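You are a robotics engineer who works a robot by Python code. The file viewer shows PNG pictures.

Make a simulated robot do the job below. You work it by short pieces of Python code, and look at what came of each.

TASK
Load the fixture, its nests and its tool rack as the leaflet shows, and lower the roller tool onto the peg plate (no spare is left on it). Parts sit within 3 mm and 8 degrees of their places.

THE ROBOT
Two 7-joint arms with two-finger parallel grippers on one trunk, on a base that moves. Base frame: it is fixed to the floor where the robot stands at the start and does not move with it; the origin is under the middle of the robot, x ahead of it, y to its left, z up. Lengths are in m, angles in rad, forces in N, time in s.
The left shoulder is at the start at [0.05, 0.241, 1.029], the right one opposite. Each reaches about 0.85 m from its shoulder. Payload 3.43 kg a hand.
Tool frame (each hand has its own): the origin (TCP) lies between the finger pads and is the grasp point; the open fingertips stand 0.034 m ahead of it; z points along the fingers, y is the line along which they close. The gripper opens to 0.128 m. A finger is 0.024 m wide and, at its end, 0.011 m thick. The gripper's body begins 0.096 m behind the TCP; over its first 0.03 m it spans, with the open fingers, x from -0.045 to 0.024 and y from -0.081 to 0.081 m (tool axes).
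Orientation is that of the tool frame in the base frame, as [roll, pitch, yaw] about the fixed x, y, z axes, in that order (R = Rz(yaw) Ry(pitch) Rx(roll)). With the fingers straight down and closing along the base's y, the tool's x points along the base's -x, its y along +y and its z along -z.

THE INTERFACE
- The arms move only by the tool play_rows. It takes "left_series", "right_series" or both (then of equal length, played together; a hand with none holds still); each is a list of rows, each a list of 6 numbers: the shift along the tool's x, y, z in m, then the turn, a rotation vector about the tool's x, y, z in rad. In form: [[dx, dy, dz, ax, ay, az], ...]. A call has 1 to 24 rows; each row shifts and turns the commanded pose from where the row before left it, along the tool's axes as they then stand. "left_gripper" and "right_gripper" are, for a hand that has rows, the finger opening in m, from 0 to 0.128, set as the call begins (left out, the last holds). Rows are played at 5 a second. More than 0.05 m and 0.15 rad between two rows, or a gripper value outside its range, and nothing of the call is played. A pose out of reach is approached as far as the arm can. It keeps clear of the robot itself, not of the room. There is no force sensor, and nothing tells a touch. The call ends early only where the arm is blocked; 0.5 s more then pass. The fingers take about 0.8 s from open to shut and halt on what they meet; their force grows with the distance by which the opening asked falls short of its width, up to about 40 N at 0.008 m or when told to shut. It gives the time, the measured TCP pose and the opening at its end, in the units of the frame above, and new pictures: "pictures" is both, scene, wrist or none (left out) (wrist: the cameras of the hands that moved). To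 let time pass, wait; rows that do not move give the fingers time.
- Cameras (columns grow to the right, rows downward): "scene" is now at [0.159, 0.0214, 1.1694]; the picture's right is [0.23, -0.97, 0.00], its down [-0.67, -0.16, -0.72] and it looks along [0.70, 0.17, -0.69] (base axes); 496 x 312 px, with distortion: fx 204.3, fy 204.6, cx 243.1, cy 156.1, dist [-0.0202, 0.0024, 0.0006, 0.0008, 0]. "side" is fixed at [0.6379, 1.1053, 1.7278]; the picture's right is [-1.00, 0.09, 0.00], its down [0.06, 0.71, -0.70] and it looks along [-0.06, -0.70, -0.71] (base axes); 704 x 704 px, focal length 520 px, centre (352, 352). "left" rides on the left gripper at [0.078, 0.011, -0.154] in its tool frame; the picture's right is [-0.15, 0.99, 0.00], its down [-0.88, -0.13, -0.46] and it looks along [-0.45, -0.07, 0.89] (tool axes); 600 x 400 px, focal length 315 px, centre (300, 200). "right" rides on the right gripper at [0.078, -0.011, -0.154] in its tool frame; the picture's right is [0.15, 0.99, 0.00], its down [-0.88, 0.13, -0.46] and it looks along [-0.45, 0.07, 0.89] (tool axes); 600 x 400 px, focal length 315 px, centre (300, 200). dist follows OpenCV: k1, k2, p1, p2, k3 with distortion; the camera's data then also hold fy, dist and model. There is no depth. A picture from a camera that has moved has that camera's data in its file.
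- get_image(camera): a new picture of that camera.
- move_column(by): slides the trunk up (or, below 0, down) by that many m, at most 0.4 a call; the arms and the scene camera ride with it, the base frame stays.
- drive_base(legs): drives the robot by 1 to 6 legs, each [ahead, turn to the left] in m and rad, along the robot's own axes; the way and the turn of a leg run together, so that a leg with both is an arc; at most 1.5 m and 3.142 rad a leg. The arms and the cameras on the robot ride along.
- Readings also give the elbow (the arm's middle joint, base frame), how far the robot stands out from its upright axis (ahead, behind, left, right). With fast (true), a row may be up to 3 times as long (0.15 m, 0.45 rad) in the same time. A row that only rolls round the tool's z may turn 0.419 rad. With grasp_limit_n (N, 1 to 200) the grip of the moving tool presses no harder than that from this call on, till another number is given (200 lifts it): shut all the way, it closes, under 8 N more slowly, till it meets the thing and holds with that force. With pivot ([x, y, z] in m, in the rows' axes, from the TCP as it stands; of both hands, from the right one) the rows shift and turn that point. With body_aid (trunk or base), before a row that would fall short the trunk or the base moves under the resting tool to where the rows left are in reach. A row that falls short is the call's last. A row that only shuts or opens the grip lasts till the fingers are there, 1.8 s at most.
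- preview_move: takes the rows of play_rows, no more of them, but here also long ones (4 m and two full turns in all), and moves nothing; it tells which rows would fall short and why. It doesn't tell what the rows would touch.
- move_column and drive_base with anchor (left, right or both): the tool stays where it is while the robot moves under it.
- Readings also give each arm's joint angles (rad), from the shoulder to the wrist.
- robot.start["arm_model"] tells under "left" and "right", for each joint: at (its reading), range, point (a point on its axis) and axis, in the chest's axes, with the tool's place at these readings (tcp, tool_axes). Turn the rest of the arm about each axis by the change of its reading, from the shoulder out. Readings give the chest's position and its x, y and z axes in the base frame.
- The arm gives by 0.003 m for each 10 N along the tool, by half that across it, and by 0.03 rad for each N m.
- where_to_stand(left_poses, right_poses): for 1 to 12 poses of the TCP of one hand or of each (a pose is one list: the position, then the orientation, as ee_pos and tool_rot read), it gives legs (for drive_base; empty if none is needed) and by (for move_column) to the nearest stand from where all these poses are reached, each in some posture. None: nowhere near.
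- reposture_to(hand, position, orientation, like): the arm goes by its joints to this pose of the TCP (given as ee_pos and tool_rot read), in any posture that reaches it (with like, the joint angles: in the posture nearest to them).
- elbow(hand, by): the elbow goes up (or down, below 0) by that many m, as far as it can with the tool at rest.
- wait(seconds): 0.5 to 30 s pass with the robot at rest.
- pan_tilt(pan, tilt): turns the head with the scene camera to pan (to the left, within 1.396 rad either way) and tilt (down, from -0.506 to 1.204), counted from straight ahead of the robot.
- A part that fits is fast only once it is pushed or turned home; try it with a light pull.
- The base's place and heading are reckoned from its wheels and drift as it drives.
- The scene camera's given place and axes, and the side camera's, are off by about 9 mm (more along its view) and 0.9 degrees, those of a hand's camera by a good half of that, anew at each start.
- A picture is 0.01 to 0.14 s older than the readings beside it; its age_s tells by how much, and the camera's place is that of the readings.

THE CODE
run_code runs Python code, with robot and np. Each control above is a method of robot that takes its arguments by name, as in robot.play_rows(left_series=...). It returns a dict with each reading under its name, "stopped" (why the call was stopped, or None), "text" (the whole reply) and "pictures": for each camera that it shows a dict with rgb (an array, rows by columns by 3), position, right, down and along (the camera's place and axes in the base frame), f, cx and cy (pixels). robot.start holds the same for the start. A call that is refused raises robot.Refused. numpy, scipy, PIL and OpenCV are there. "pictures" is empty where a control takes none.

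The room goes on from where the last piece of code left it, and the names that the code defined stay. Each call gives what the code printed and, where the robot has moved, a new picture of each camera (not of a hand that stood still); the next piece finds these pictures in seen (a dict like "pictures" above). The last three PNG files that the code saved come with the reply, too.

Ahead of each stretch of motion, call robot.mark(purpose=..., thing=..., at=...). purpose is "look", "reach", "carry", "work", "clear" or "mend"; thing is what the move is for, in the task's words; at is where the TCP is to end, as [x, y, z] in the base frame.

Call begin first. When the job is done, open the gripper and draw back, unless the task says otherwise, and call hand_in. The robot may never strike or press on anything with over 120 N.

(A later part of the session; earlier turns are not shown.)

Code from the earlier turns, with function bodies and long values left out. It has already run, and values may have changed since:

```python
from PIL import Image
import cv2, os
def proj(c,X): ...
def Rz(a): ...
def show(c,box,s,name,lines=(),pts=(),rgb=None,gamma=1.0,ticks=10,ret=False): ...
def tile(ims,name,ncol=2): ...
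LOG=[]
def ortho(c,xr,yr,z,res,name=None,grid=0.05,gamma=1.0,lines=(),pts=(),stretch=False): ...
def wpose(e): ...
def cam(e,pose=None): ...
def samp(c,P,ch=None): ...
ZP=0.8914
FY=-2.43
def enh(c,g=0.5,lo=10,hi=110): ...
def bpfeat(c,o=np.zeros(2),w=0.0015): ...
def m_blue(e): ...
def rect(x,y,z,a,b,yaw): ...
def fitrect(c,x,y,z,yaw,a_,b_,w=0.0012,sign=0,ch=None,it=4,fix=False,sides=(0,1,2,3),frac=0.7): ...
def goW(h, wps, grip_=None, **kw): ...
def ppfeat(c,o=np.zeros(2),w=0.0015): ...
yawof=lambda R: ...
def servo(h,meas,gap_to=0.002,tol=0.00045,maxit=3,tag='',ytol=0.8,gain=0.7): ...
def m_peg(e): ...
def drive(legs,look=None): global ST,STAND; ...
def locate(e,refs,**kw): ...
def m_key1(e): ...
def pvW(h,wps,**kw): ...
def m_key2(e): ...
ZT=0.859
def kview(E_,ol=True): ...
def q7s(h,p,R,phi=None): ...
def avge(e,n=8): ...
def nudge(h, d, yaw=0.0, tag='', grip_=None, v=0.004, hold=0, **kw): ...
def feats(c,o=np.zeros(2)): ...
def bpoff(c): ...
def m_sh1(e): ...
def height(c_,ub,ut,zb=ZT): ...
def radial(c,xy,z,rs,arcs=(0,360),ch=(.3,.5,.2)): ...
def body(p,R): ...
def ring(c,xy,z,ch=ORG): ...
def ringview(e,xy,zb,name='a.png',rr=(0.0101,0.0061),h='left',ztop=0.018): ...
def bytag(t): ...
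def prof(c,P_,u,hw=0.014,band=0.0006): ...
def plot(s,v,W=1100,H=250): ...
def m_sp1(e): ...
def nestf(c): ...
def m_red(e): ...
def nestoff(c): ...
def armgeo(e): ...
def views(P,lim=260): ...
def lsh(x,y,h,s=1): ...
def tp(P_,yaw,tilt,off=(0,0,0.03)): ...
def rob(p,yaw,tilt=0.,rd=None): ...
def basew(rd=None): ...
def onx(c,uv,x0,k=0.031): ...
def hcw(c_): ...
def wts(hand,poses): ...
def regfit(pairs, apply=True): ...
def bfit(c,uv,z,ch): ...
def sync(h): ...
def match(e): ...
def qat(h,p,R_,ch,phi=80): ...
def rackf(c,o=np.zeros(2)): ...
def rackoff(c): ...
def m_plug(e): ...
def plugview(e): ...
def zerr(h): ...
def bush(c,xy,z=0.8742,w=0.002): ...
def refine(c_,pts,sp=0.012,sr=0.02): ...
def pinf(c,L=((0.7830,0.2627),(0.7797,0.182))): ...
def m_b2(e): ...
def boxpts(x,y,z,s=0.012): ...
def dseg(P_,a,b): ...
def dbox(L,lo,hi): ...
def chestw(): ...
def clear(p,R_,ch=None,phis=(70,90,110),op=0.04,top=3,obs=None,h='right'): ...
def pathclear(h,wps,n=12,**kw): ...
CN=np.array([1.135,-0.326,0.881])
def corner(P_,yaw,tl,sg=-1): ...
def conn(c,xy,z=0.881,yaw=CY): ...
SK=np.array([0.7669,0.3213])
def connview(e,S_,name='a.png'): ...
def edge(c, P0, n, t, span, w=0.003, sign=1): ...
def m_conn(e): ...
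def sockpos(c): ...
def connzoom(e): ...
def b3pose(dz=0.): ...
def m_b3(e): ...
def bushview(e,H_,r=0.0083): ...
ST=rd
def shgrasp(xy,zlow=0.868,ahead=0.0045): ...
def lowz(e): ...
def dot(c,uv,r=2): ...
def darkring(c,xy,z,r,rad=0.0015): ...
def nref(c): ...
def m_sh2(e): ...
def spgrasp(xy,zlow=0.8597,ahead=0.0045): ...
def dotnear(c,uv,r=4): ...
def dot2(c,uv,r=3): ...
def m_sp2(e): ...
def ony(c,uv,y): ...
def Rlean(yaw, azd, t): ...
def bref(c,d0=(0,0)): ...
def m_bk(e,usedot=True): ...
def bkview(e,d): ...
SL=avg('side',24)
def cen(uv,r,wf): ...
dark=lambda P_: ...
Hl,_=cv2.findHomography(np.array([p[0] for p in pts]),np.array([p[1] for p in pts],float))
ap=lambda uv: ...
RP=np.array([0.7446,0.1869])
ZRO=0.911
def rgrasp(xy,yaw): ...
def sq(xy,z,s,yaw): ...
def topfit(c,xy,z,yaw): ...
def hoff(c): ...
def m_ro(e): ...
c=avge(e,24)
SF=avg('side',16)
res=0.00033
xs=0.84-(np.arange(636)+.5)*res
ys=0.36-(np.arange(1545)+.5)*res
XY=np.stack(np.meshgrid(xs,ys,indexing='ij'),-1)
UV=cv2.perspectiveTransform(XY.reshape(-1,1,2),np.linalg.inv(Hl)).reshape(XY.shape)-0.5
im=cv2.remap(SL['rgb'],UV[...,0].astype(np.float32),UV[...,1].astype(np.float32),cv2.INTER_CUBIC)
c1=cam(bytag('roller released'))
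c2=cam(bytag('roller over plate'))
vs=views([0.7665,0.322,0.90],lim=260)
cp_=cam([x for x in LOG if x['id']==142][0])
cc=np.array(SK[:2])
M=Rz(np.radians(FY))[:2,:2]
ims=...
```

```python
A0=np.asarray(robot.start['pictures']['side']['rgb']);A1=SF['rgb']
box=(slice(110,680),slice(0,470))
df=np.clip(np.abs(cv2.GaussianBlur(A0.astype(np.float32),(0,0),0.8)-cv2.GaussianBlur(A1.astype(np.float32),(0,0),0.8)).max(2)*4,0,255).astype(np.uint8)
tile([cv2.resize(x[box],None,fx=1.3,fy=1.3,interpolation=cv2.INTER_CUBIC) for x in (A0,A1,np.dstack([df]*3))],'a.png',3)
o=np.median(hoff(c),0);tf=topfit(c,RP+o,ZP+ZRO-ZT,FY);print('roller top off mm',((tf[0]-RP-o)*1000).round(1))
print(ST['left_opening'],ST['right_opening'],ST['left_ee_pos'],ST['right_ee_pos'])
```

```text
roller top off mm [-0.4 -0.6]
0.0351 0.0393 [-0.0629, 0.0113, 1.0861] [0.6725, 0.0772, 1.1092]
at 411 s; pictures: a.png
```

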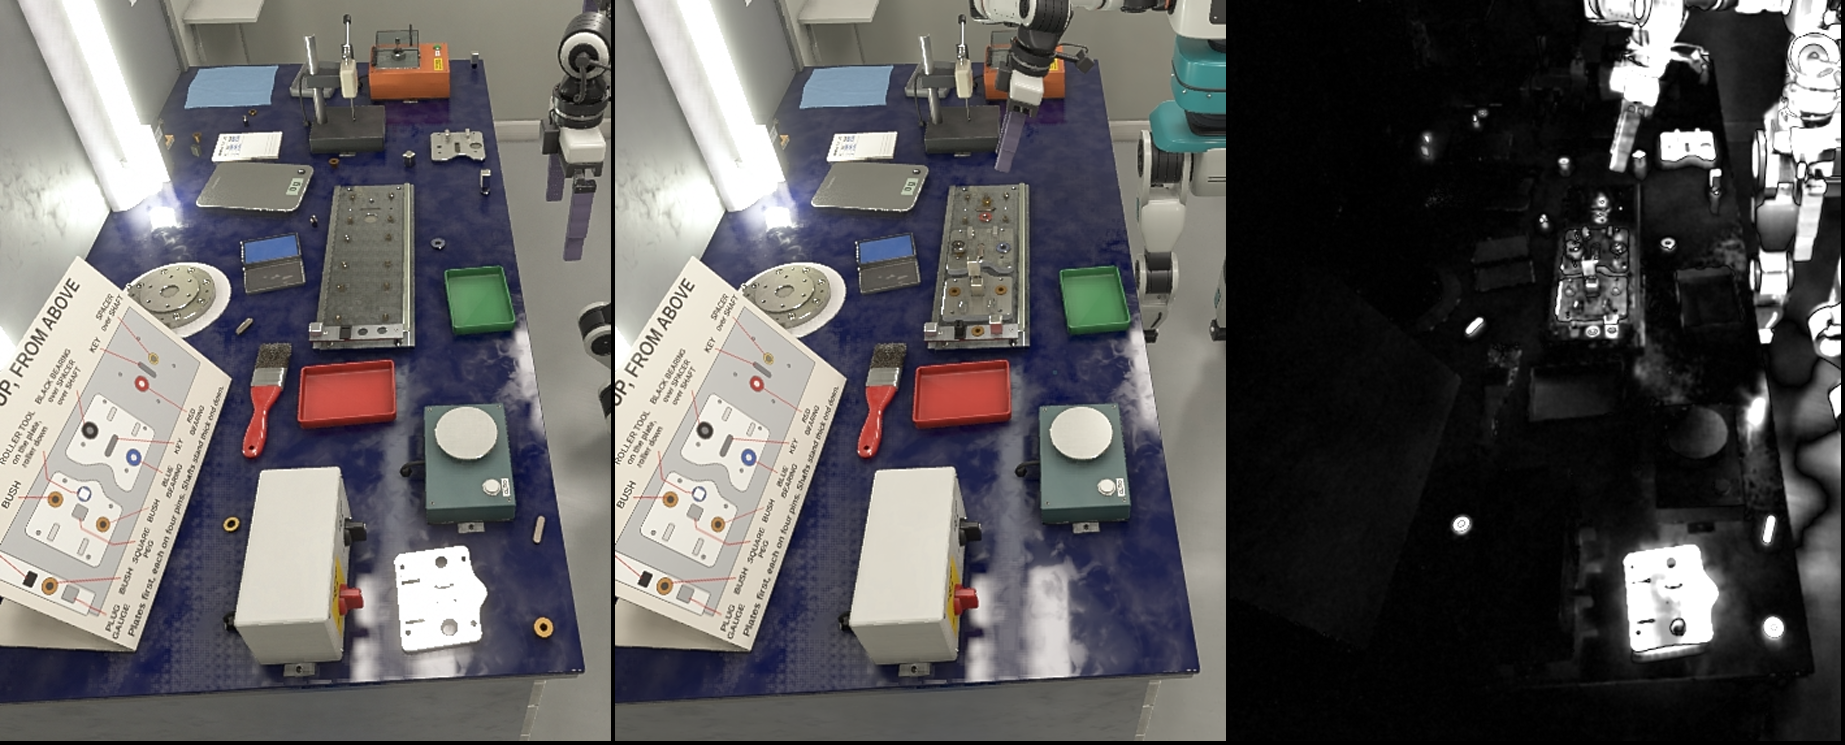

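Request:
hand_in()

```text
Handed in.
```

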